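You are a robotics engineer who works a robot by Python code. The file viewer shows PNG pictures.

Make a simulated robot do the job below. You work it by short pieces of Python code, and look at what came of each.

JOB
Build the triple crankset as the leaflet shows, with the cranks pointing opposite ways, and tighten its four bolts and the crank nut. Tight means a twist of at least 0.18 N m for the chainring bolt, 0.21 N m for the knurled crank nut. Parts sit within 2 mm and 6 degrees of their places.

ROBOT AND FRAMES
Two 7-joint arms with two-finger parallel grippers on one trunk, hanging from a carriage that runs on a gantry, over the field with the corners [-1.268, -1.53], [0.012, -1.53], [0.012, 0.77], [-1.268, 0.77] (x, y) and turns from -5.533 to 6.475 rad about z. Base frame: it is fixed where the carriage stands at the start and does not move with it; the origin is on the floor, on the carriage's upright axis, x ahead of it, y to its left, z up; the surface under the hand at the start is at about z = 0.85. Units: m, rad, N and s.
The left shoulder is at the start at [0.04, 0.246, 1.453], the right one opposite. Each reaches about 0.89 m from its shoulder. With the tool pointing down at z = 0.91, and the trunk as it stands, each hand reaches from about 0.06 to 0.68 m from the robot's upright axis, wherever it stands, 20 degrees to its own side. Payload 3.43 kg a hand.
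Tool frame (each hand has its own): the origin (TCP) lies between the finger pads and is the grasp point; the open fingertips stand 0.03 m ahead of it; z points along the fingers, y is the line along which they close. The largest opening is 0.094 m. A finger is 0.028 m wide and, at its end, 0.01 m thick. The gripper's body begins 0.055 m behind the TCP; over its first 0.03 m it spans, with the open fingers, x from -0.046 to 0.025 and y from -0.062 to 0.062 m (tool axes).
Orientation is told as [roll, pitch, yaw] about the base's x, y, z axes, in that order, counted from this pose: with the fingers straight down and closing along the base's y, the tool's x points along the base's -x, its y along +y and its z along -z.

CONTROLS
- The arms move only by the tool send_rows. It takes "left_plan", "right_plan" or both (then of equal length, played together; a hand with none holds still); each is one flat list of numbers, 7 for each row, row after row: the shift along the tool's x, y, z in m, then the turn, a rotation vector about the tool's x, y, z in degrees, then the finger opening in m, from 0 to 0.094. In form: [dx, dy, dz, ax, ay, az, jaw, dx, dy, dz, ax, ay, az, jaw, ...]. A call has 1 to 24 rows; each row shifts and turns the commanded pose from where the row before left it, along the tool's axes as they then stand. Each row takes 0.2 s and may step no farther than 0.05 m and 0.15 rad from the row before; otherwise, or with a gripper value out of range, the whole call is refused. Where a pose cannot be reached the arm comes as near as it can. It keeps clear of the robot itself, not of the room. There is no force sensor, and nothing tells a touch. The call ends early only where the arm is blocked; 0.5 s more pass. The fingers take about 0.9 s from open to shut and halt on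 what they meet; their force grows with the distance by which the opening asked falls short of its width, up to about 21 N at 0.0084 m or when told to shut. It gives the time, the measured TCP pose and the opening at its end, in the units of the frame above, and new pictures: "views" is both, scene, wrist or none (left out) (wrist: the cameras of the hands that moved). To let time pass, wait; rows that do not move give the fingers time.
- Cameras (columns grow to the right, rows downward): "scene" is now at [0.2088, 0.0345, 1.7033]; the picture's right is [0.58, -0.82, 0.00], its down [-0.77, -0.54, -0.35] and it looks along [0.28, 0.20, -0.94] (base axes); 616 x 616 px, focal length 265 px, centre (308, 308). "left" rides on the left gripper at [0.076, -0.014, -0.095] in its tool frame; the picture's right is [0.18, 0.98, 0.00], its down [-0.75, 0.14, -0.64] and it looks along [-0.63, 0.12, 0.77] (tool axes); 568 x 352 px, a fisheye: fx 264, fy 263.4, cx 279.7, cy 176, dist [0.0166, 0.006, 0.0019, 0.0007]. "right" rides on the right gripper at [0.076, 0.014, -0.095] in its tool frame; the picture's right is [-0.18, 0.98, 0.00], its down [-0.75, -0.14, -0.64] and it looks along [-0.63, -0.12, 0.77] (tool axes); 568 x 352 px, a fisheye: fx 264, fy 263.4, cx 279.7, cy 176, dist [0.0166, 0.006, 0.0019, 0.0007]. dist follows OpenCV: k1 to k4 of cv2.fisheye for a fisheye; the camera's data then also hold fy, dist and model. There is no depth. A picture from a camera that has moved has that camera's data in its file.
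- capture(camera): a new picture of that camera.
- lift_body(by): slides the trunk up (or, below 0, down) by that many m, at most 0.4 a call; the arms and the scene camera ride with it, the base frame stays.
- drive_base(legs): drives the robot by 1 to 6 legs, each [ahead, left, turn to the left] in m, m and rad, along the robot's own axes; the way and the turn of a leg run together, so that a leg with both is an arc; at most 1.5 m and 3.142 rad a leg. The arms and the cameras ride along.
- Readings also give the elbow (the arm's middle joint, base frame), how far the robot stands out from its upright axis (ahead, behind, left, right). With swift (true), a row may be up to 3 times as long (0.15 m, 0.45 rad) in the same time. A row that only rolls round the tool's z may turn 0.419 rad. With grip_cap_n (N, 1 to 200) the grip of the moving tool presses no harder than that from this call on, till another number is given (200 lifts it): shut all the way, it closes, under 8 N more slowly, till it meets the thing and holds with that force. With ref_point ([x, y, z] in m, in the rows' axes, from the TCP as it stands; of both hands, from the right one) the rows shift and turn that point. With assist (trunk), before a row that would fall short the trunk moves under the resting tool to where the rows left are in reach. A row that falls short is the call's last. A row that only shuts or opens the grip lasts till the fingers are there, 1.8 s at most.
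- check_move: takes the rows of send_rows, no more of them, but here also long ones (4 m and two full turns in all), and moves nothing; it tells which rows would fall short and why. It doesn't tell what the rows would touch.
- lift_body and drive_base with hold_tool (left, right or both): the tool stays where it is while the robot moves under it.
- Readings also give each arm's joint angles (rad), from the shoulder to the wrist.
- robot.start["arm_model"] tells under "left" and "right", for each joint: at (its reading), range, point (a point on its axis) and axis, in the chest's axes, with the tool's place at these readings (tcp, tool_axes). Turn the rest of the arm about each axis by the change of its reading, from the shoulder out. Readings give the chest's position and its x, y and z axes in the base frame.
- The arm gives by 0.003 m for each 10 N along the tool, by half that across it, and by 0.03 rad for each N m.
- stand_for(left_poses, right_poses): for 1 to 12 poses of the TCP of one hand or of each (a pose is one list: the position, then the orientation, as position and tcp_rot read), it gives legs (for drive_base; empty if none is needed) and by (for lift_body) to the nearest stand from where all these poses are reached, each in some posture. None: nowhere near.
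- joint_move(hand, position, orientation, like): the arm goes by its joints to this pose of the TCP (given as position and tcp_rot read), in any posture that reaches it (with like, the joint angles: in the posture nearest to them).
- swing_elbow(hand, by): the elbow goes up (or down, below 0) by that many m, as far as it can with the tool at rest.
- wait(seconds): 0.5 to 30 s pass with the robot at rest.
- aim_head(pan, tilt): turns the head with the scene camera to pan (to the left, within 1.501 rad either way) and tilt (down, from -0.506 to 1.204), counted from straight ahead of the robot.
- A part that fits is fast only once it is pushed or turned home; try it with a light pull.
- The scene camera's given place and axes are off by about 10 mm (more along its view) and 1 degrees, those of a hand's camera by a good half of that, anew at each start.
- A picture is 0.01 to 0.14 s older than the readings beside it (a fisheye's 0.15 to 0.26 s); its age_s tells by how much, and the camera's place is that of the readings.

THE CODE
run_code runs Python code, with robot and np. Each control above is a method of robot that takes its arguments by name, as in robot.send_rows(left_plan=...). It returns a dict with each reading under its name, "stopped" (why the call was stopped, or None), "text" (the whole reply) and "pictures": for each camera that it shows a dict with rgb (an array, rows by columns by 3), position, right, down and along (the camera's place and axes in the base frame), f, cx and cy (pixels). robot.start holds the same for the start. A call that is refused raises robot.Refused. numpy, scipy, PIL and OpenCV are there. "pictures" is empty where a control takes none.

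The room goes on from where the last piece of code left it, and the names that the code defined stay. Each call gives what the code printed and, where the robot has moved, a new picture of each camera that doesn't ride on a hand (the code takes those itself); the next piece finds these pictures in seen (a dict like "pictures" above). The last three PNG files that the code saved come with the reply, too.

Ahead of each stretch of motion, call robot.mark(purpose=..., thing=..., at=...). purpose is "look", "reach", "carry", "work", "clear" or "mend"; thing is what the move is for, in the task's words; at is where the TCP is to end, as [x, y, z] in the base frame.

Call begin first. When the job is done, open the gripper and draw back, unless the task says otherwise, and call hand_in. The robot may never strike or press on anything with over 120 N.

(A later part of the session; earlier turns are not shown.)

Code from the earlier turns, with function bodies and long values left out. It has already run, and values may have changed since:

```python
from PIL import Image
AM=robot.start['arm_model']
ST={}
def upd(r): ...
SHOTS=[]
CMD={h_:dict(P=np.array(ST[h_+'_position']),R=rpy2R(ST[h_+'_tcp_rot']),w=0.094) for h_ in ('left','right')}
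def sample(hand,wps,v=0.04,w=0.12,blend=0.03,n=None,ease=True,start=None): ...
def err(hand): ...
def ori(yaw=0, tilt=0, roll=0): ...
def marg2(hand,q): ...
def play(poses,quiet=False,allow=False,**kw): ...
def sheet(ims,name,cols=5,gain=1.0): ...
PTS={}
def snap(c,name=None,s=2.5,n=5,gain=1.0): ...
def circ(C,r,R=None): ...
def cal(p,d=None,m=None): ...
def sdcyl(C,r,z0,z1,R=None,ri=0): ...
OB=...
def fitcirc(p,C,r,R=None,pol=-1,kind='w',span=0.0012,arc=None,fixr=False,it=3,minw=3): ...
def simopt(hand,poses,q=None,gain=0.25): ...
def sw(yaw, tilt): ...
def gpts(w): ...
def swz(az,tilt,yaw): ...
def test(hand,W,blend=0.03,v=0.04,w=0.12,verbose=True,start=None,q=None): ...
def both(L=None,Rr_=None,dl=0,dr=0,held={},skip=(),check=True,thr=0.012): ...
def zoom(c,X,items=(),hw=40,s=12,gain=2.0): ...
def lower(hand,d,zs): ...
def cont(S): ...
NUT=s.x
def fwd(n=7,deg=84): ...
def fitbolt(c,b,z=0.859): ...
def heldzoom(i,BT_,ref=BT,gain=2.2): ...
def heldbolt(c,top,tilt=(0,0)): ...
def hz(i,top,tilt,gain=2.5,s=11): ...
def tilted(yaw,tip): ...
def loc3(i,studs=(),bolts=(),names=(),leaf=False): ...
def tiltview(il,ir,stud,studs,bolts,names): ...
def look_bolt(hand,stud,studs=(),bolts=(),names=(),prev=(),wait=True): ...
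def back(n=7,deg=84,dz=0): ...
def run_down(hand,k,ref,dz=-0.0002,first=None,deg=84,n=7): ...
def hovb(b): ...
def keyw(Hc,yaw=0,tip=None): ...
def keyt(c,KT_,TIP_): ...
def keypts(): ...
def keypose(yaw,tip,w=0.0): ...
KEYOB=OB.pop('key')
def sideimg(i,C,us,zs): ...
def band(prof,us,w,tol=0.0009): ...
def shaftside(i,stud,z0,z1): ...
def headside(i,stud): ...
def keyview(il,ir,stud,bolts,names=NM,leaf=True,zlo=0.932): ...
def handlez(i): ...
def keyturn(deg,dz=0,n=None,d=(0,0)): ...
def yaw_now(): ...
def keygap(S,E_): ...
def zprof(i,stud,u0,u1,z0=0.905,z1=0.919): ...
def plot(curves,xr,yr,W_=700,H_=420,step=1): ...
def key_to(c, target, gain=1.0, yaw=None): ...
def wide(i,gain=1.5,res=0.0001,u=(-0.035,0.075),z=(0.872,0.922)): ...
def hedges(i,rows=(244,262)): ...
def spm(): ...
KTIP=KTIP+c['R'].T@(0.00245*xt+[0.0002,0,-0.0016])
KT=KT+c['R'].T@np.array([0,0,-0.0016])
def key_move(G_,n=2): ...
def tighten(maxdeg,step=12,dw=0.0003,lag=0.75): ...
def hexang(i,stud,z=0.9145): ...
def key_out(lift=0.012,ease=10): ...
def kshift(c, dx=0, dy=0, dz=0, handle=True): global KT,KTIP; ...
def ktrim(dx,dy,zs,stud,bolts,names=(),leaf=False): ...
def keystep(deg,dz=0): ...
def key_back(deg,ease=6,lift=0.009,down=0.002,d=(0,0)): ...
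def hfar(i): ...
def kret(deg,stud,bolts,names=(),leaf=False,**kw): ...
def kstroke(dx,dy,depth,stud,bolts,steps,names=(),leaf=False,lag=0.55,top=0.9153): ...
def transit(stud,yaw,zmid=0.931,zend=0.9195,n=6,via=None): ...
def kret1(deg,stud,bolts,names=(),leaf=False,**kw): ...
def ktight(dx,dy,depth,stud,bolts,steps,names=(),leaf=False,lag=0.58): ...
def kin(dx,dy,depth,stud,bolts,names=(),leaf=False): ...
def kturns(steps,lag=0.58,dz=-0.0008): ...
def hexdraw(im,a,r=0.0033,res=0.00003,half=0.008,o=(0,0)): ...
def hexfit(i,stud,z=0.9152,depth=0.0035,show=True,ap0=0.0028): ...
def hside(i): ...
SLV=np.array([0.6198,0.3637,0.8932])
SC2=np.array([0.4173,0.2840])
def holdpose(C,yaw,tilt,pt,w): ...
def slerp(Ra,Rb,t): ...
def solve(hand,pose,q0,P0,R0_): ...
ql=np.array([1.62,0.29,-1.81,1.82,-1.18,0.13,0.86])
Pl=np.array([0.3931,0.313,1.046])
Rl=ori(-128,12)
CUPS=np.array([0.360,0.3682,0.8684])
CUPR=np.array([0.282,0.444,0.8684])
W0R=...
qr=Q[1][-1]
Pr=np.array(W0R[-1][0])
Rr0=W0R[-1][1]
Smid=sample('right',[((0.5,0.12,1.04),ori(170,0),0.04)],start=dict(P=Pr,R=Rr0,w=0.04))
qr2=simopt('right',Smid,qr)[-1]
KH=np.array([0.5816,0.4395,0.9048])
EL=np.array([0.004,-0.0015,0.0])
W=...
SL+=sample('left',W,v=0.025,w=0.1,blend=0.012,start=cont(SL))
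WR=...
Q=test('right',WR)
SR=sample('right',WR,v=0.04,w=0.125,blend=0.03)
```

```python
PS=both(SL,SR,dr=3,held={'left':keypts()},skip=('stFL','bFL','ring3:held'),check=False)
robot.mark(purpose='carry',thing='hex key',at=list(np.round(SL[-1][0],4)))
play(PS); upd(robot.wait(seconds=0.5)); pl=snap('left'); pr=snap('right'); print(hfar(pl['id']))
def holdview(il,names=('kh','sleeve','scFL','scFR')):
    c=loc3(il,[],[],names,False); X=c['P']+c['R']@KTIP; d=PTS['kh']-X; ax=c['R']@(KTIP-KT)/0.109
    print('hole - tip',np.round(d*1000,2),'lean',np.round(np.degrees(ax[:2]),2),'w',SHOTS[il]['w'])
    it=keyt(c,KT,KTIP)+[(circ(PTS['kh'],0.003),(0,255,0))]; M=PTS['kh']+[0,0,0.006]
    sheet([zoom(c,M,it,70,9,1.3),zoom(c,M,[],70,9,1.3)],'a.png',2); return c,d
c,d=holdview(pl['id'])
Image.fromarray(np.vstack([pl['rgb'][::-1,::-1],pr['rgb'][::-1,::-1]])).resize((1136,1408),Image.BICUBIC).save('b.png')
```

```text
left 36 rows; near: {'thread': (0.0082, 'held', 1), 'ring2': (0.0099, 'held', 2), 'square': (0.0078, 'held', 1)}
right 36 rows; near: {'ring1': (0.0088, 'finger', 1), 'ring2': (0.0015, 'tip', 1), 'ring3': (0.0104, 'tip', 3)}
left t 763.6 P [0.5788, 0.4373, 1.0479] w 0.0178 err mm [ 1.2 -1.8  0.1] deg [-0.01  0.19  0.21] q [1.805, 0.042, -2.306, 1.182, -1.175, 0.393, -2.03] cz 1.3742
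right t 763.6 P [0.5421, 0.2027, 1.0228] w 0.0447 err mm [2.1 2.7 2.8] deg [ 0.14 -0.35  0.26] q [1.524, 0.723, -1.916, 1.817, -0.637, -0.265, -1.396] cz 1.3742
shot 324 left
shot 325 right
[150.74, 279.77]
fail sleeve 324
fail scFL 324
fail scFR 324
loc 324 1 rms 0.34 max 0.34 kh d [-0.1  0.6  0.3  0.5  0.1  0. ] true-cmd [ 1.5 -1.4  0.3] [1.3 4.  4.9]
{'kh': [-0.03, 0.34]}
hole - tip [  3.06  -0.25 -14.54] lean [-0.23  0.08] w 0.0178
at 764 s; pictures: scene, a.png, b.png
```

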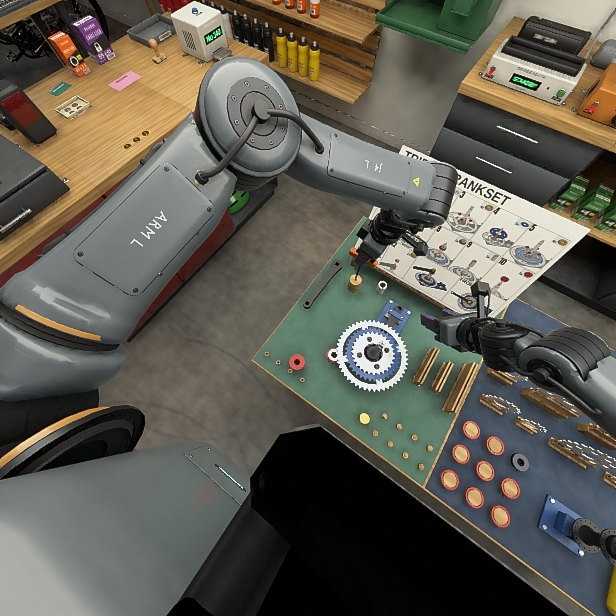

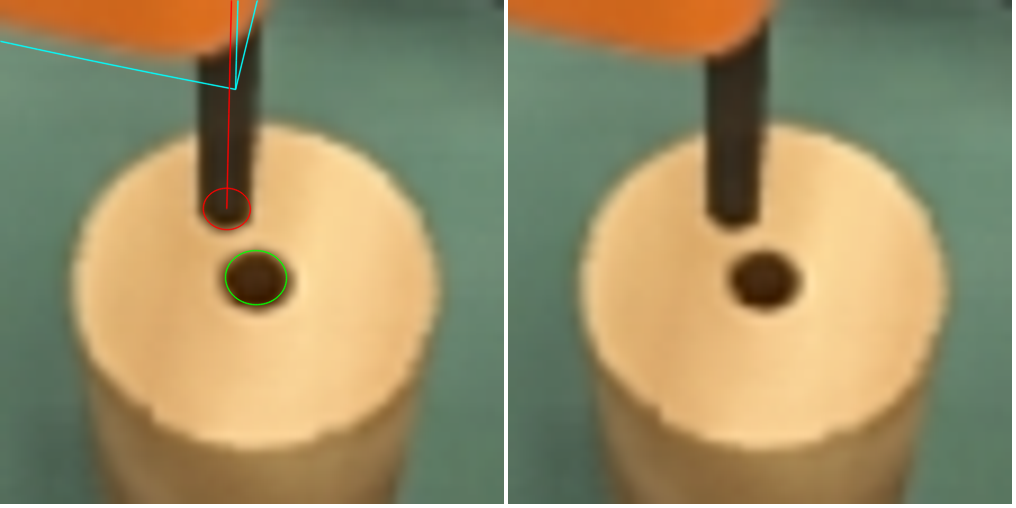

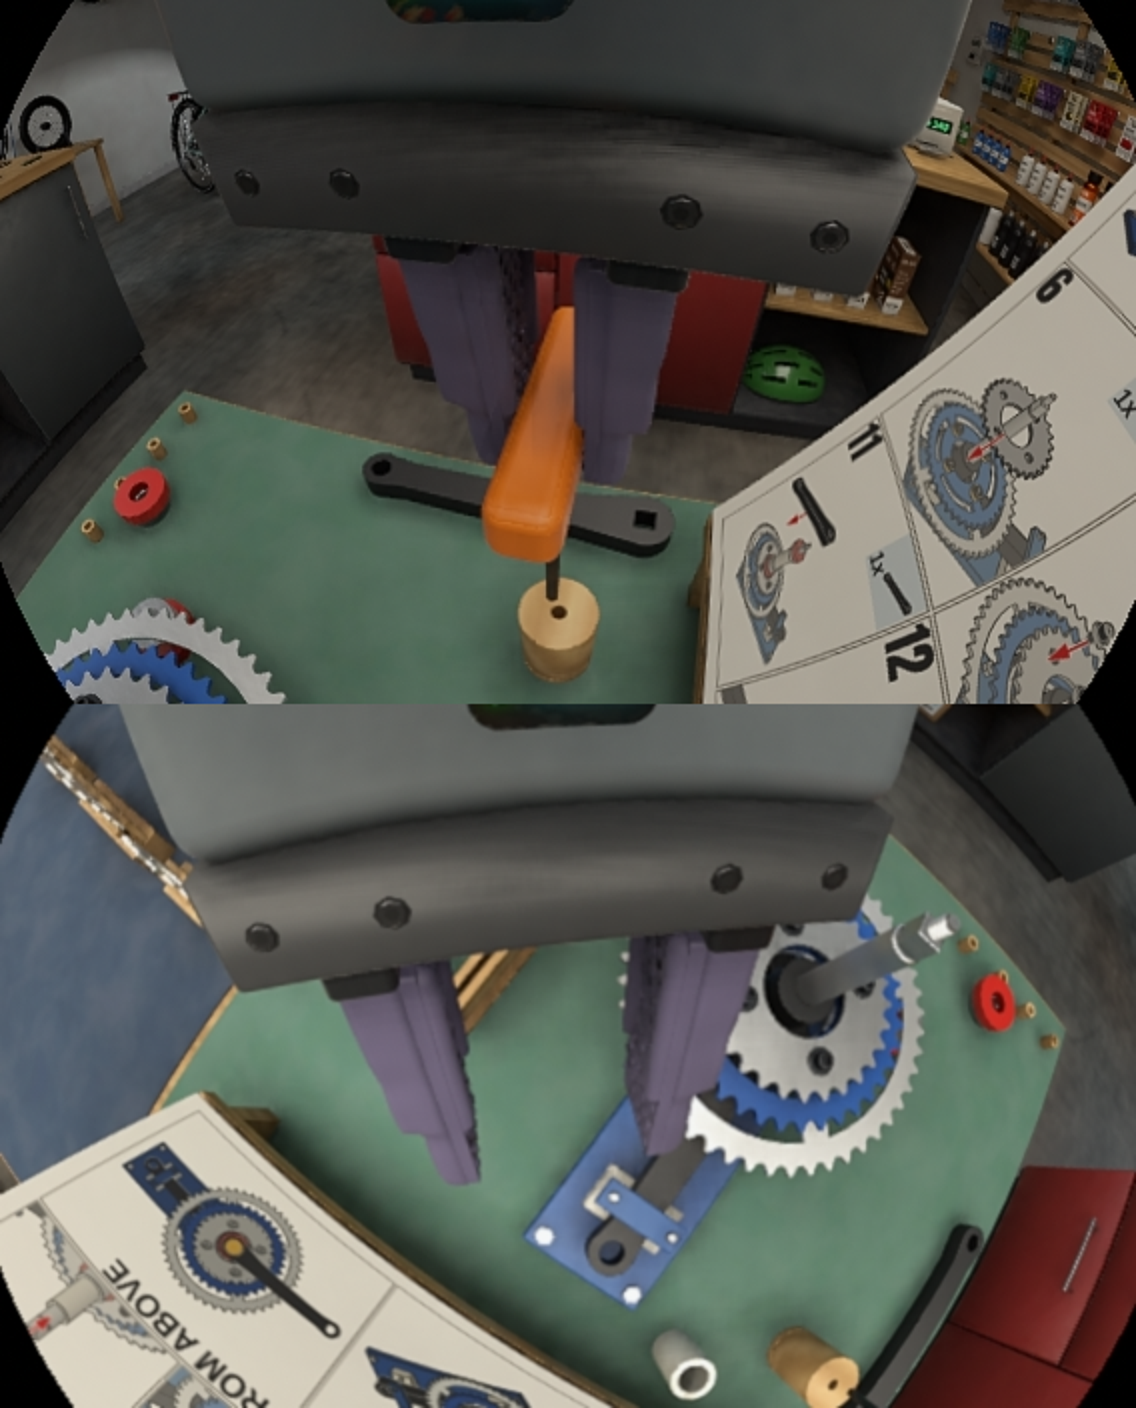

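```python
play({'left':lower('left',(0.0022,-0.0003),[-0.006,-0.0125])}); upd(robot.wait(seconds=0.5)); pl=snap('left')
c,d=holdview(pl['id'],('kh',))
```

```text
left t 764.8 P [0.581, 0.4368, 1.0346] w 0.0178 err mm [ 1.2 -2.  -0.7] deg [0.1  0.19 0.32] q [1.775, 0.028, -2.318, 1.147, -1.161, 0.391, -2.035] cz 1.3742
shot 326 left
loc 326 1 rms 0.17 max 0.17 kh d [-0.1  0.4  0.2  0.3  0.1  0. ] true-cmd [ 2.  -1.4  0.1] [0.9 3.  5.3]
{'kh': [0.01, 0.17]}
hole - tip [ 0.24  0.14 -1.87] lean [-0.18  0.05] w 0.0178
at 765 s; pictures: scene, a.png
```

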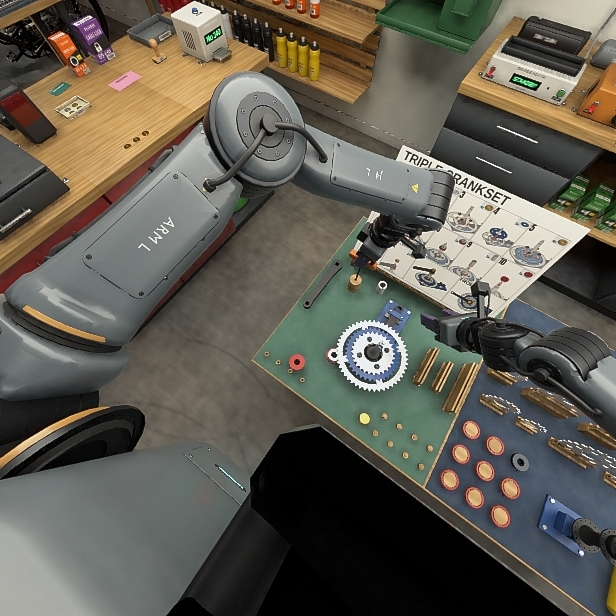

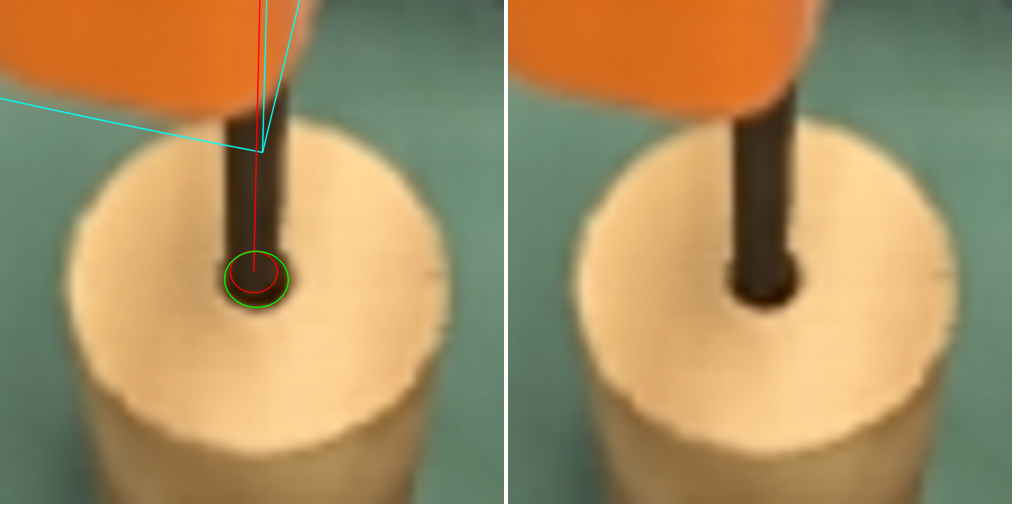

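```python
play({'left':lower('left',(0,0),[-0.003,-0.0075])}); e,a_=err('left')
if e[2]<2.5:
    play({'left':lower('left',(0,0),[-0.008,-0.019,-0.030,-0.038,-0.0415])}); upd(robot.wait(seconds=0.5)); pl=snap('left'); print(hfar(pl['id']))
    c=cal(pl['id']); print('tip',c['P']+c['R']@KTIP,'handle',c['P']+c['R']@KT)
    Image.fromarray(pl['rgb'][::-1,::-1]).resize((1136,704),Image.BICUBIC).save('b.png')
```

```text
left t 766.2 P [0.5828, 0.4374, 1.0279] w 0.0178 err mm [ 3.  -1.4  0.1] deg [0.1  0.19 0.32] q [1.73, 0.042, -2.258, 1.11, -1.21, 0.337, -2.079] cz 1.3752
left t 767.6 P [0.5827, 0.4382, 0.9845] w 0.0178 err mm [ 2.9 -0.6 -1.8] deg [0.1  0.14 0.31] q [1.646, 0.016, -2.29, 1.044, -1.159, 0.309, -2.08] cz 1.3735
shot 327 left
[150.53, 279.58]
tip [0.5821 0.4393 0.8561] handle [0.5823 0.4391 0.9666]
at 768 s; pictures: scene, b.png
```

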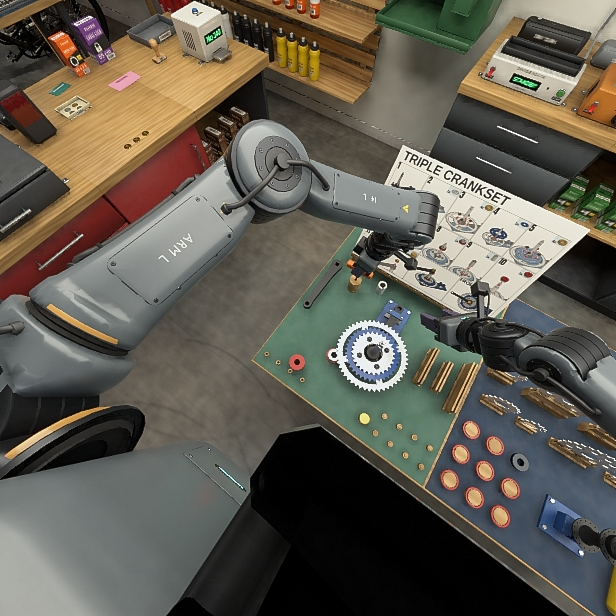

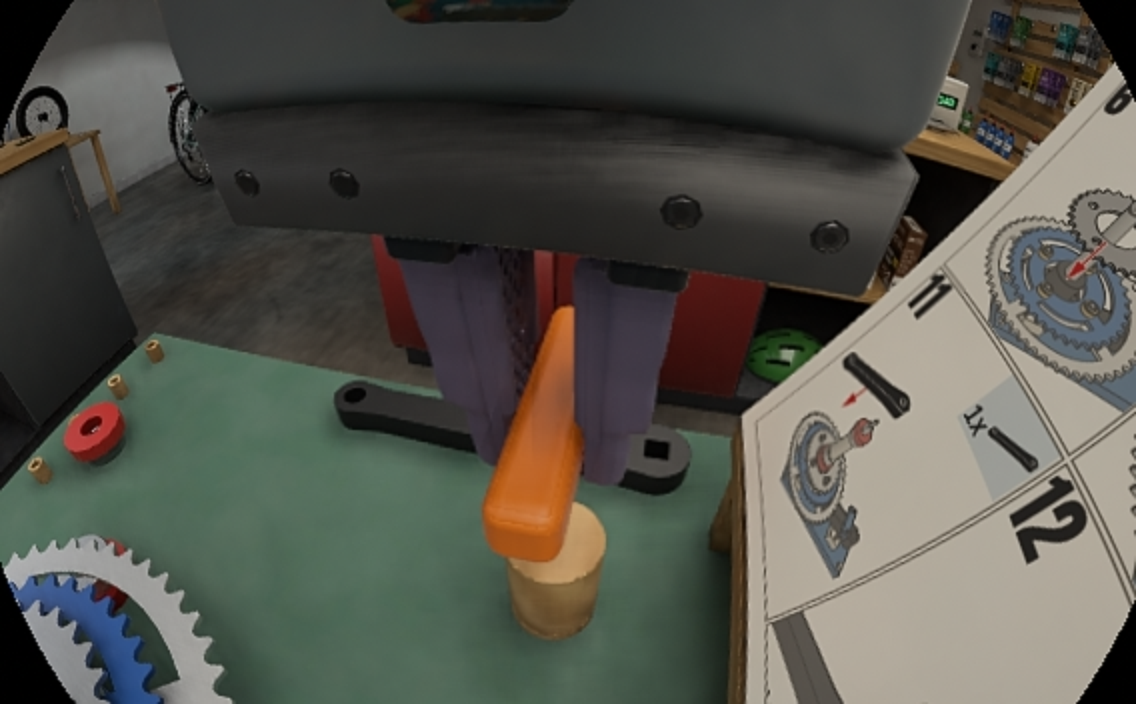

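```python
c=cal(327)
ims=[]
for C,zs in ((CUPS,((0.0165,0.8684),(0.0215,0.85),(0.0215,0.854))),(CUPR,((0.0215,0.8684),(0.0215,0.8644),(0.0165,0.85)))):
    it=[(circ(np.r_[C[:2],z],r),(0,255,0)) for r,z in zs]
    ims+=[zoom(c,np.r_[C[:2],0.86],it,70,9,1.3),zoom(c,np.r_[C[:2],0.86],[],70,9,1.3)]
sheet(ims,'a.png',2)
```

```text
at 768 s; pictures: a.png
```

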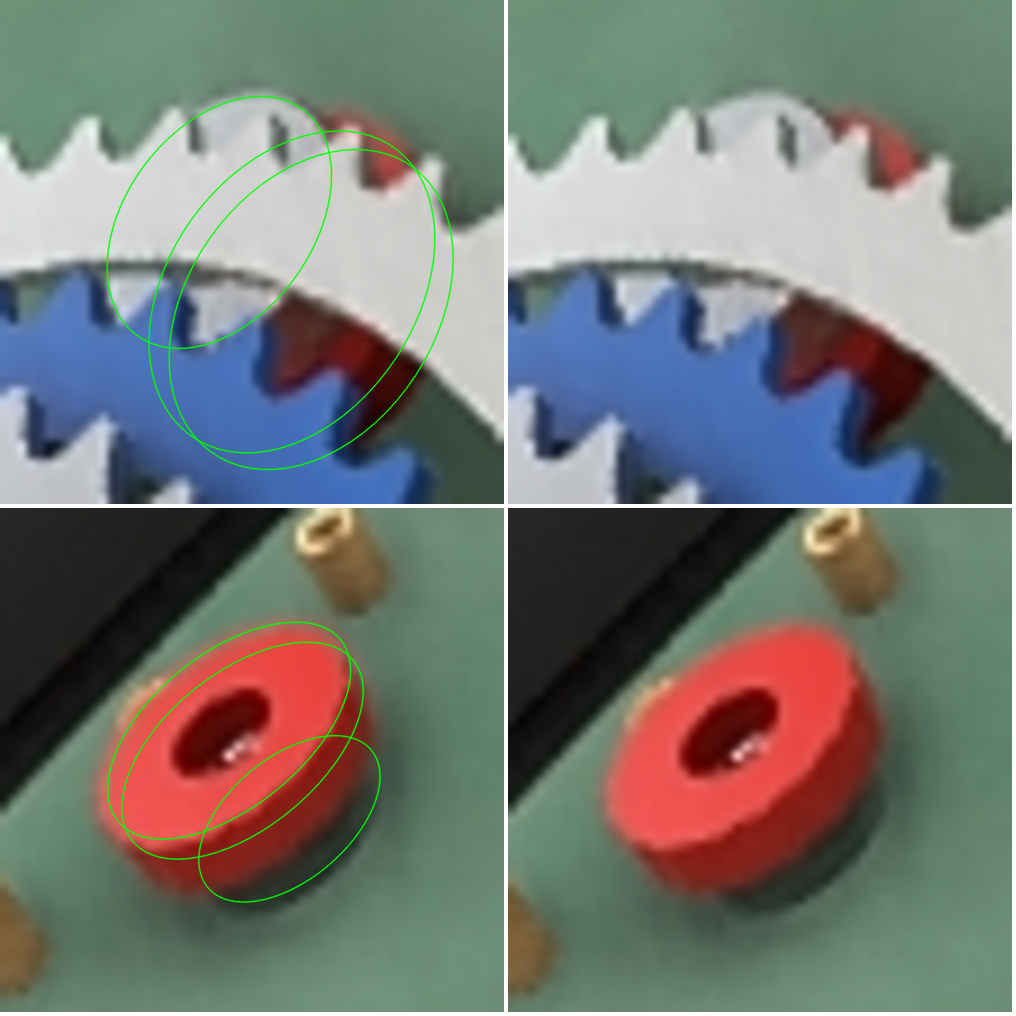

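```python
OB['key']=KEYOB
def sdunion(*fs): return lambda X:np.min([f(X) for f in fs],0)
OB['cupS']=sdunion(sdcyl(CUPS,0.022,0.85,0.8595),sdcyl(CUPS,0.0165,0.85,0.8684)); OB['cupR']=sdcyl(CUPR,0.022,0.85,0.8684)
def hdir(yaw): return -np.array([np.cos(np.radians(yaw)),np.sin(np.radians(yaw)),0])
def cornerpose(C,z,yaw,tilt,h,w): return holdpose(np.r_[C[:2],z]+hdir(yaw)*h,yaw,tilt,(-0.014,0,0.03),w)
def near(pose,skip=('table',),k=4):
    P,R,w=pose; G,lab=gpts(w); X=P+G@R.T; o=[]
    for n,f in OB.items():
        if n in skip or f(np.array(P)[None])[0]>0.3: continue
        d=f(X); j=d.argmin(); o.append((round(float(d[j])*1000,1),n,str(lab[j])))
    return sorted(o)[:k]
for tt in (-42,-47,-52):
    for w_ in (0.054,0.044):
        ps=cornerpose(CUPS,0.8515,-236,tt,-0.001,w_); print(tt,w_,near(ps,('table','cupS')))
    o=[]
    for nm,ps in (('pick',ps),('top',cornerpose(SC2,1.03,-268,tt,-0.001,0.044)),('seat',cornerpose(SC2,0.9105,-268,tt,-0.001,0.052))):
        q=solve('left',ps,ql,Pl,Rl); o.append('%s m%.2f J5 %.1f J6 %.1f'%(nm,marg2('left',q).min(),q[4],q[5]))
    print('   ',o,near(ps))
for yw in (195,205,215,225):
    ps=holdpose(SLV-[0,0,0.012],yw,-33,(0,0,0.018),0.037); q=solve('right',ps,np.array(ST['right_joint angles']),CMD['right']['P'],CMD['right']['R'])
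    print(yw,near(ps,('table','sleeve')),'m%.2f J5 %.1f J6 %.1f'%(marg2('right',q).min(),q[4],q[5]))
```

```text
-42 0.054 [(2.4, 'ring1', 'tip'), (25.6, 'ring2', 'tip'), (28.6, 'cupR', 'motor'), (30.4, 'plate', 'tip')]
-42 0.044 [(1.6, 'ring1', 'tip'), (24.7, 'ring2', 'tip'), (28.6, 'cupR', 'motor'), (28.6, 'plate', 'tip')]
    ['pick m0.51 J5 -0.2 J6 -0.5', 'top m0.54 J5 -0.7 J6 -0.0', 'seat m0.77 J5 -0.6 J6 -0.1'] [(2.5, 'ring3', 'tip'), (8.1, 'hub', 'tip'), (10.5, 'ring2', 'tip'), (11.1, 'bNR', 'tip')]
-47 0.054 [(4.2, 'ring1', 'tip'), (21.1, 'cupR', 'motor'), (26.6, 'ring2', 'tip'), (32.5, 'plate', 'tip')]
-47 0.044 [(3.5, 'ring1', 'tip'), (21.1, 'cupR', 'motor'), (25.7, 'ring2', 'tip'), (30.8, 'plate', 'tip')]
    ['pick m0.53 J5 -0.1 J6 -0.4', 'top m0.54 J5 -0.7 J6 -0.0', 'seat m0.78 J5 -0.6 J6 -0.0'] [(2.5, 'ring3', 'tip'), (8.1, 'hub', 'tip'), (9.8, 'bFL', 'tip'), (10.5, 'ring2', 'tip')]
-52 0.054 [(5.8, 'ring1', 'tip'), (13.3, 'cupR', 'motor'), (27.1, 'ring2', 'tip'), (34.7, 'plate', 'tip')]
-52 0.044 [(5.2, 'ring1', 'tip'), (13.3, 'cupR', 'motor'), (26.3, 'ring2', 'tip'), (33.1, 'plate', 'tip')]
    ['pick m0.55 J5 0.0 J6 -0.3', 'top m0.54 J5 -0.6 J6 0.0', 'seat m0.79 J5 -0.5 J6 0.0'] [(2.5, 'ring3', 'tip'), (8.1, 'hub', 'tip'), (8.2, 'bFL', 'tip'), (9.2, 'bNL', 'tip')]
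195 [(-2.7, 'key', 'rail'), (13.2, 'leafbase', 'finger'), (15.7, 'plate', 'tip'), (17.8, 'leaflet', 'finger')] m0.26 J5 -0.6 J6 -0.8
205 [(2.1, 'key', 'rail'), (8.6, 'leafbase', 'finger'), (12.9, 'leaflet', 'finger'), (19.3, 'plate', 'tip')] m0.30 J5 -0.6 J6 -0.7
215 [(4.2, 'leafbase', 'finger'), (7.5, 'leaflet', 'finger'), (8.9, 'key', 'rail'), (23.5, 'plate', 'tip')] m0.33 J5 -0.6 J6 -0.5
225 [(1.2, 'leafbase', 'finger'), (1.7, 'leaflet', 'finger'), (13.0, 'key', 'finger'), (27.1, 'plate', 'tip')] m0.34 J5 -0.7 J6 -0.3
at 768 s; pictures: none, as the robot has not moved
```

```python
res=[]
for yw in (205,212,220,228,236):
  for tt in (-33,-40,-47):
    for zc in (0.856,0.864,0.872):
      for h in (-0.001,-0.005):
        ps=cornerpose(SLV,zc,yw,tt,h,0.036); n=near(ps,('table','sleeve'),3); res.append((n[0][0],yw,tt,zc,h,n))
for r in sorted(res,key=lambda r:-r[0])[:14]: print(r)
```

```text
(12.7, 212, -40, 0.856, -0.005, [(12.7, 'key', 'finger'), (13.1, 'leafbase', 'finger'), (16.4, 'clamp', 'motor')])
(10.3, 212, -40, 0.856, -0.001, [(10.3, 'leafbase', 'finger'), (10.5, 'key', 'rail'), (14.2, 'leaflet', 'finger')])
(9.5, 220, -40, 0.856, -0.005, [(9.5, 'leafbase', 'finger'), (12.5, 'leaflet', 'finger'), (15.1, 'key', 'finger')])
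(8.4, 212, -40, 0.864, -0.005, [(8.4, 'leafbase', 'finger'), (12.7, 'key', 'finger'), (13.9, 'leaflet', 'finger')])
(8.1, 220, -47, 0.864, -0.005, [(8.1, 'leafbase', 'finger'), (14.0, 'clamp', 'motor'), (14.3, 'leaflet', 'finger')])
(7.7, 212, -47, 0.864, -0.001, [(7.7, 'thread', 'wrist'), (8.9, 'leafbase', 'finger'), (13.0, 'key', 'finger')])
(7.7, 212, -47, 0.872, -0.005, [(7.7, 'leafbase', 'tip'), (11.3, 'thread', 'wrist'), (12.5, 'leaflet', 'finger')])
(7.1, 220, -40, 0.856, -0.001, [(7.1, 'leafbase', 'finger'), (9.9, 'leaflet', 'finger'), (13.8, 'key', 'finger')])
(6.8, 205, -40, 0.856, -0.005, [(6.8, 'key', 'rail'), (14.1, 'plate', 'tip'), (16.1, 'leafbase', 'finger')])
(6.8, 205, -40, 0.864, -0.005, [(6.8, 'key', 'rail'), (11.7, 'leafbase', 'finger'), (17.0, 'leaflet', 'finger')])
(6.8, 205, -40, 0.872, -0.005, [(6.8, 'key', 'rail'), (8.1, 'leafbase', 'tip'), (12.4, 'leaflet', 'finger')])
(6.6, 212, -33, 0.856, -0.005, [(6.6, 'key', 'rail'), (9.2, 'leafbase', 'finger'), (11.6, 'leaflet', 'finger')])
(6.1, 228, -40, 0.856, -0.005, [(6.1, 'leafbase', 'finger'), (7.8, 'leaflet', 'finger'), (16.4, 'clamp', 'motor')])
(6.0, 220, -47, 0.856, -0.001, [(6.0, 'clamp', 'motor'), (10.8, 'leafbase', 'finger'), (14.0, 'crank', 'motor')])
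at 768 s; pictures: none, as the robot has not moved
```

```python
am=AM['right']; T=np.array(am['tool_axes']); 
for k in (4,5,6): print(k+1,np.round(T@(np.array(am['point'][k])-np.array(am['tcp'])),3),np.round(T@np.array(am['axis'][k]),2))
GS=cornerpose(SLV,0.857,215,-37,-0.005,0.037); print(near(GS,('table','sleeve'),5))
GC=cornerpose(CUPS,0.8515,-236,-47,-0.001,0.054)
def backoff(ps,d,up=0): return (ps[0]-ps[1][:,2]*d+[0,0,up],ps[1],ps[2])
c0=CMD['left']; P0=c0['P']; R0_=c0['R']
SL=[(P0,R0_,0.034)]
HC=backoff(GC,0.030,0.004)
W=[(P0+[0,0,0.035],R0_,0.036),(np.array([0.50,0.45,1.02]),ori(-262,-2),0.045),(np.array([0.36,0.44,0.97]),ori(-243,-35),0.054),backoff(GC,0.06,0.012),HC]
SL+=sample('left',W,v=0.035,w=0.12,blend=0.025,start=cont(SL))
HS=backoff(GS,0.045,0.012)
SR=sample('right',[(np.array([0.55,0.27,1.0]),ori(217,-33),0.04),HS],v=0.025,w=0.1,blend=0.03)
PS=both(SL,SR,dr=max(0,len(SL)-len(SR)),thr=0.02)
test('left',W); test('right',[(np.array([0.55,0.27,1.0]),ori(217,-33),0.04),HS,GS]); print(HS[0],HC[0])
```

```text
5 [ 0.067 -0.026 -0.16 ] [-0.36  0.14  0.92]
6 [-0.    0.   -0.19] [-0.36 -0.93  0.  ]
7 [-0.     0.    -0.135] [0. 0. 1.]
[(9.3, 'leafbase', 'finger'), (12.2, 'leaflet', 'finger'), (12.4, 'key', 'finger'), (19.0, 'plate', 'tip'), (21.6, 'clamp', 'motor')]
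left 14 rows; near: {'key': (-0.0042, 'tip', 1), 'ring1': (0.0105, 'tip', 14)}
right 14 rows; near: {'leaflet': (0.0131, 'tip', 14), 'leafbase': (0.0155, 'tip', 14), 'key': (0.0185, 'tip', 14)}
every row is in reach
q 13 end [ 1.07  0.9  -2.17  2.09  0.2  -0.46 -2.14] minmarg 0.29 at 9 maxstep 0.26 J7 [-2.15 -1.67]
o 13 end [ 0.43  0.98 -1.37  2.09 -0.13 -0.46 -2.36] minmarg 0.30 at 9 maxstep 0.29 J7 [-2.38 -1.71]
o.1 13 end [ 0.6   0.99 -1.58  2.09 -0.04 -0.45 -2.3 ] minmarg 0.29 at 9 maxstep 0.24 J7 [-2.3  -1.71]
q 7 end [ 1.23  0.13 -1.95  1.11 -0.42 -0.34 -1.32] minmarg 0.31 at 6 maxstep 0.17 J7 [-1.32 -1.2 ]
o 7 end [ 0.96  0.19 -1.45  1.09 -0.52 -0.51 -1.78] minmarg 0.37 at 6 maxstep 0.17 J7 [-1.78 -1.33]
o.1 7 end [ 1.    0.19 -1.52  1.09 -0.51 -0.48 -1.71] minmarg 0.37 at 6 maxstep 0.17 J7 [-1.71 -1.29]
[0.5879 0.3414 0.9373] [0.3402 0.3975 0.9067]
at 768 s; pictures: scene
```

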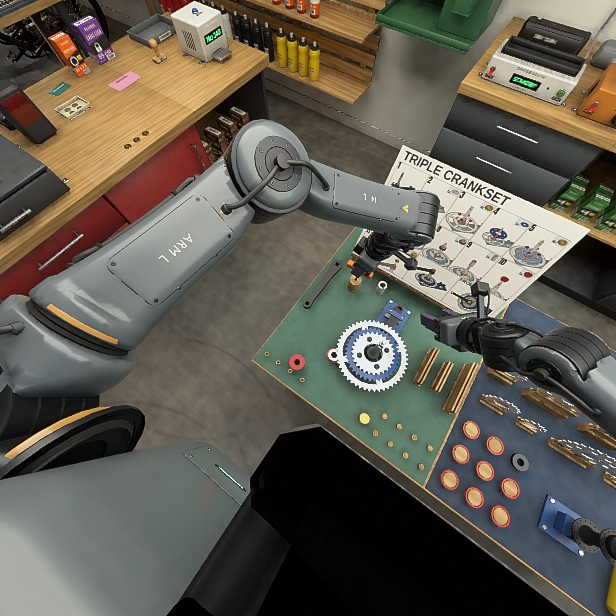

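```python
print([near(p,('table',),1) for p in SL[:6]])
ok=min(near(p,('table',),1)[0][0] for p in SL[:6])>4
if ok:
    robot.mark(purpose='clear',thing='hex key',at=list(np.round(SL[2][0],4)))
    play({'left':SL[:1]},grip_cap_n=200)
    robot.mark(purpose='reach',thing='lower bearing cup and sleeve',at=list(np.round(HC[0],4)))
    play({'left':PS['left'][1:],'right':PS['right'][1:]},grip_cap_n=200); upd(robot.wait(seconds=0.5)); pl=snap('left'); pr=snap('right')
    Image.fromarray(np.vstack([pl['rgb'][::-1,::-1],pr['rgb'][::-1,::-1]])).resize((1136,1408),Image.BICUBIC).save('b.png')
```

```text
[[(7.3, 'key', 'tip')], [(7.7, 'key', 'tip')], [(13.4, 'key', 'tip')], [(24.1, 'key', 'tip')], [(48.4, 'key', 'tip')], [(69.5, 'key', 'tip')]]
left t 768.9 P [0.5826, 0.4381, 0.9845] w 0.0337 err mm [ 2.8 -0.7 -1.8] deg [0.1  0.14 0.31] q [1.646, 0.016, -2.29, 1.044, -1.157, 0.309, -2.08] cz 1.3736
left t 773.0 P [0.3434, 0.3966, 0.9066] w 0.0542 err mm [ 3.2 -0.9 -0.1] deg [0.33 0.37 0.44] q [1.08, 0.887, -2.164, 2.08, 0.188, -0.469, -2.117] cz 1.3726
right t 773.0 P [0.5891, 0.3436, 0.9405] w 0.0375 err mm [1.2 2.2 3.2] deg [ 0.07 -0.1   0.21] q [1.311, 0.264, -1.89, 1.372, -0.518, -0.436, -1.265] cz 1.3726
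shot 328 left
shot 329 right
at 774 s; pictures: scene, b.png
```

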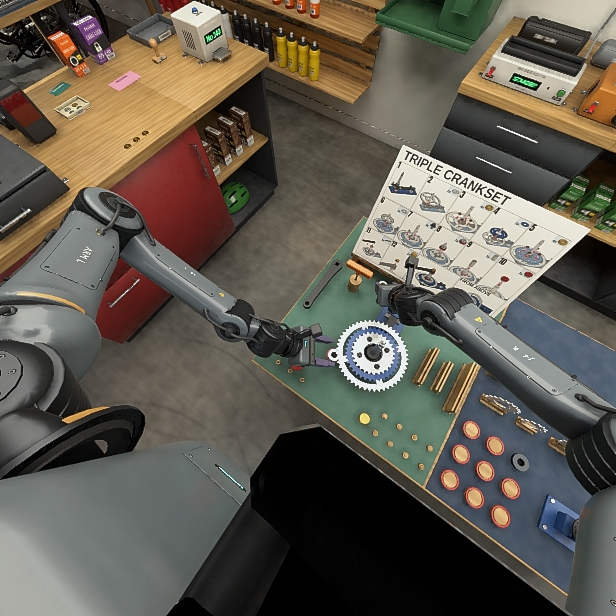

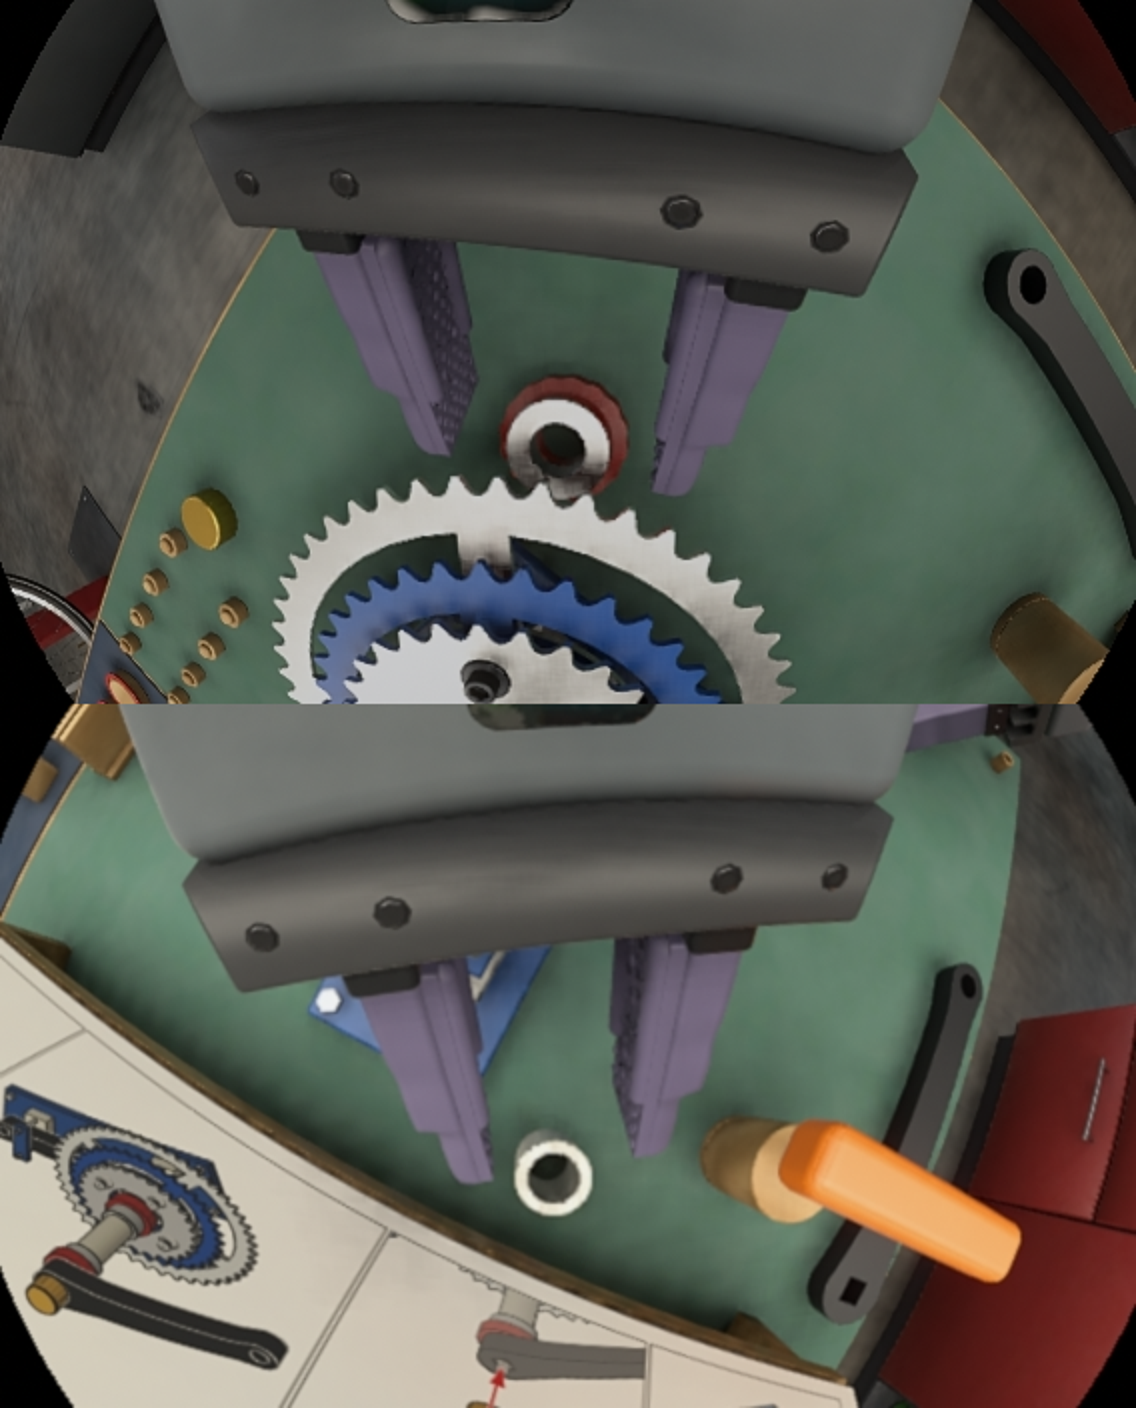

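```python
cL=loc3(328,[],['stNL'],(),False); cR=loc3(329,[],[],('scFR','sleeve'),True)
hd=np.degrees(np.arctan2(hdir(-236)[1],hdir(-236)[0]))
fo=fitcirc(cL,CUPS,0.0165,None,-1,'w',0.002,arc=(hd+90,hd+270)); fi=fitcirc(cL,CUPS,0.009,None,1,'w',0.002,arc=(hd+60,hd+300))
print('cup outer',fo,'\nbore',fi)
ff=fitcirc(cL,np.r_[fo[0][:2],0.8595],0.022,None,-1,'red',0.002,arc=(hd+60,hd+110)); print(ff)
so=fitcirc(cR,SLV,0.0125,None,-1,'w',0.0015); si=fitcirc(cR,SLV,0.009,None,1,'w',0.0015); print('sleeve',so,si)
Cc=fo[0]
it=[(circ(Cc,fo[1]),(0,255,0)),(circ(fi[0],fi[1]),(0,255,0)),(circ(np.r_[Cc[:2],0.8595],0.022),(0,255,255)),(circ(np.r_[Cc[:2],0.85],0.022),(255,255,0)),(circ(np.r_[SC2,0.892],0.0995),(255,0,255))]
it2=[(circ(so[0],so[1]),(0,255,0)),(circ(si[0],si[1]),(0,255,0)),(circ(np.r_[so[0][:2],0.85],so[1]),(255,255,0)),(circ(np.r_[so[0][:2],0.85],si[1]),(255,255,0))]
sheet([zoom(cL,Cc,it,110,6,1.3),zoom(cL,Cc,[],110,6,1.3),zoom(cR,SLV,it2,80,8,1.0),zoom(cR,SLV,[],80,8,1.0)],'a.png',2)
```

```text
loc 328 1 rms 0.03 max 0.03 flNL d [ 0.4  0.3 -0.1  0.   0.   0.3] true-cmd [ 3.  -1.1 -0.2] [4.  6.1 8.4]
{'flNL': [-0.03, -0.0]}
loc 329 6 rms 0.19 max 0.39 sleeve d [-0.7  0.2 -0.1 -1.3  0.4  0.3] true-cmd [-0.2  2.7  4.1] [-0.  -1.4  3.6]
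{'scFR': [0.1, 0.02], 'sleeve': [0.25, 0.3]}
cup outer (array([0.3601, 0.3679, 0.8684]), np.float64(0.016780668669508815), 9.088017672318024e-05) 
bore (array([0.36  , 0.3678, 0.8684]), np.float64(0.009103023563898548), 0.00010224091608610443)
(array([0.3577, 0.3679, 0.8595]), np.float64(0.024034443268324466), 0.0001355844367039487)
sleeve (array([0.6198, 0.3638, 0.8932]), np.float64(0.0130153564778345), 0.00010244048982543077) (array([0.6198, 0.3639, 0.8932]), np.float64(0.008708838046226052), 0.0001014145142552027)
at 774 s; pictures: a.png
```

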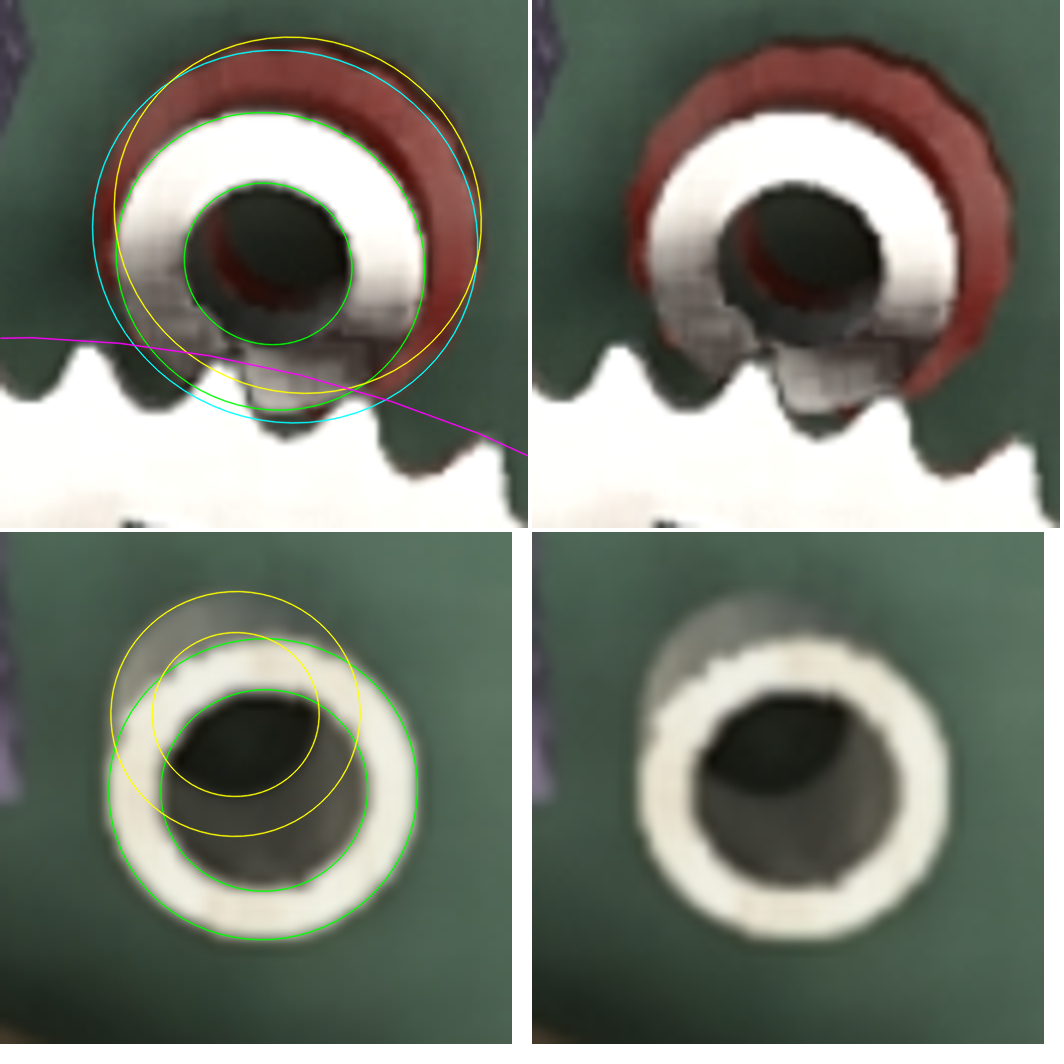

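```python
CUPS=np.array([0.3601,0.3679,0.8684]); SLV=np.array([0.6198,0.3638,0.8932])
GC=cornerpose(CUPS,0.852,-236,-47,-0.001,0.054); GS=cornerpose(SLV,0.857,215,-37,-0.005,0.037)
eL=np.array([0.003,-0.0011,0.0002]); eR=np.array([0.0002,0.0025,0.003])
SL=sample('left',[(GC[0]-eL,GC[1],GC[2])],v=0.012,n=5); SR=sample('right',[(GS[0]-eR,GS[1],GS[2])],v=0.014,n=5)
PS=both(SL,SR,thr=0.01,check=False)
robot.mark(purpose='reach',thing='lower bearing cup and sleeve',at=list(np.round(SL[-1][0],4)))
play(PS); upd(robot.wait(seconds=0.5)); pl=snap('left'); pr=snap('right')
PTS['cupS']=CUPS.copy()
cL=loc3(pl['id'],[],['stNL'],(),False); cR=loc3(pr['id'],[],[],('sleeve',),True)
fo=fitcirc(cL,CUPS,0.0168,None,-1,'w',0.002,arc=(hd+90,hd+270)); print(fo)
so=fitcirc(cR,SLV,0.013,None,-1,'w',0.0015); print(so)
for c,C,yw in ((cL,fo[0],-236),(cR,so[0],215)):
    X=c['P']+c['R']@[-0.014,0,0.03]; print('corner z %.4f h %.1f y %.1f'%(X[2],(X-C)@hdir(yw)*1000,(X-C)@c['R'][:,1]*1000),'near',near((c['P'],c['R'],0.054 if yw<0 else 0.037),k=3))
Image.fromarray(np.vstack([pl['rgb'][::-1,::-1],pr['rgb'][::-1,::-1]])).resize((1136,1408),Image.BICUBIC).save('b.png')
```

```text
left 5 rows; near: {'ring1': (0.0028, 'tip', 2), 'cupS': (0.003, 'tip', 5), 'table': (0.0018, 'tip', 5)}
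right 5 rows; near: {'sleeve': (0.0044, 'tip', 5), 'leafbase': (0.0087, 'tip', 2), 'table': (0.004, 'tip', 5)}
left t 774.8 P [0.3516, 0.3787, 0.8824] w 0.0542 err mm [ 2.  -1.4 -0.1] deg [0.09 0.3  0.41] q [1.033, 0.796, -2.145, 1.979, 0.206, -0.463, -2.1] cz 1.3741
right t 774.8 P [0.6094, 0.3562, 0.8891] w 0.0375 err mm [-0.5  1.7  2.7] deg [ 0.07 -0.1   0.21] q [1.223, 0.14, -1.943, 1.107, -0.415, -0.335, -1.333] cz 1.3741
shot 330 left
shot 331 right
loc 330 1 rms 0.03 max 0.03 flNL d [ 0.5 -0.   0.2 -0.1  0.   0.2] true-cmd [ 2.4 -1.9  0.3] [2.8 5.  8. ]
{'flNL': [-0.01, -0.03]}
loc 331 1 rms 0.04 max 0.04 sleeve d [-0.7 -0.  -0.  -0.  -0.   0. ] true-cmd [-0.8  1.6  4.4] [ 1.8 -2.   3.1]
{'sleeve': [-0.02, 0.03]}
(array([0.3599, 0.3682, 0.8684]), np.float64(0.016791756879354455), 9.115084451757407e-05)
(array([0.6198, 0.3637, 0.8932]), np.float64(0.013088900512167255), 8.561050327237174e-05)
corner z 0.8521 h -0.4 y 0.9 near [(3.4, 'ring1', 'tip'), (4.0, 'cupS', 'tip'), (22.1, 'cupR', 'motor')]
corner z 0.8584 h -6.1 y 0.0 near [(5.8, 'sleeve', 'tip'), (9.5, 'leafbase', 'finger'), (12.4, 'leaflet', 'finger')]
at 775 s; pictures: scene, b.png
```

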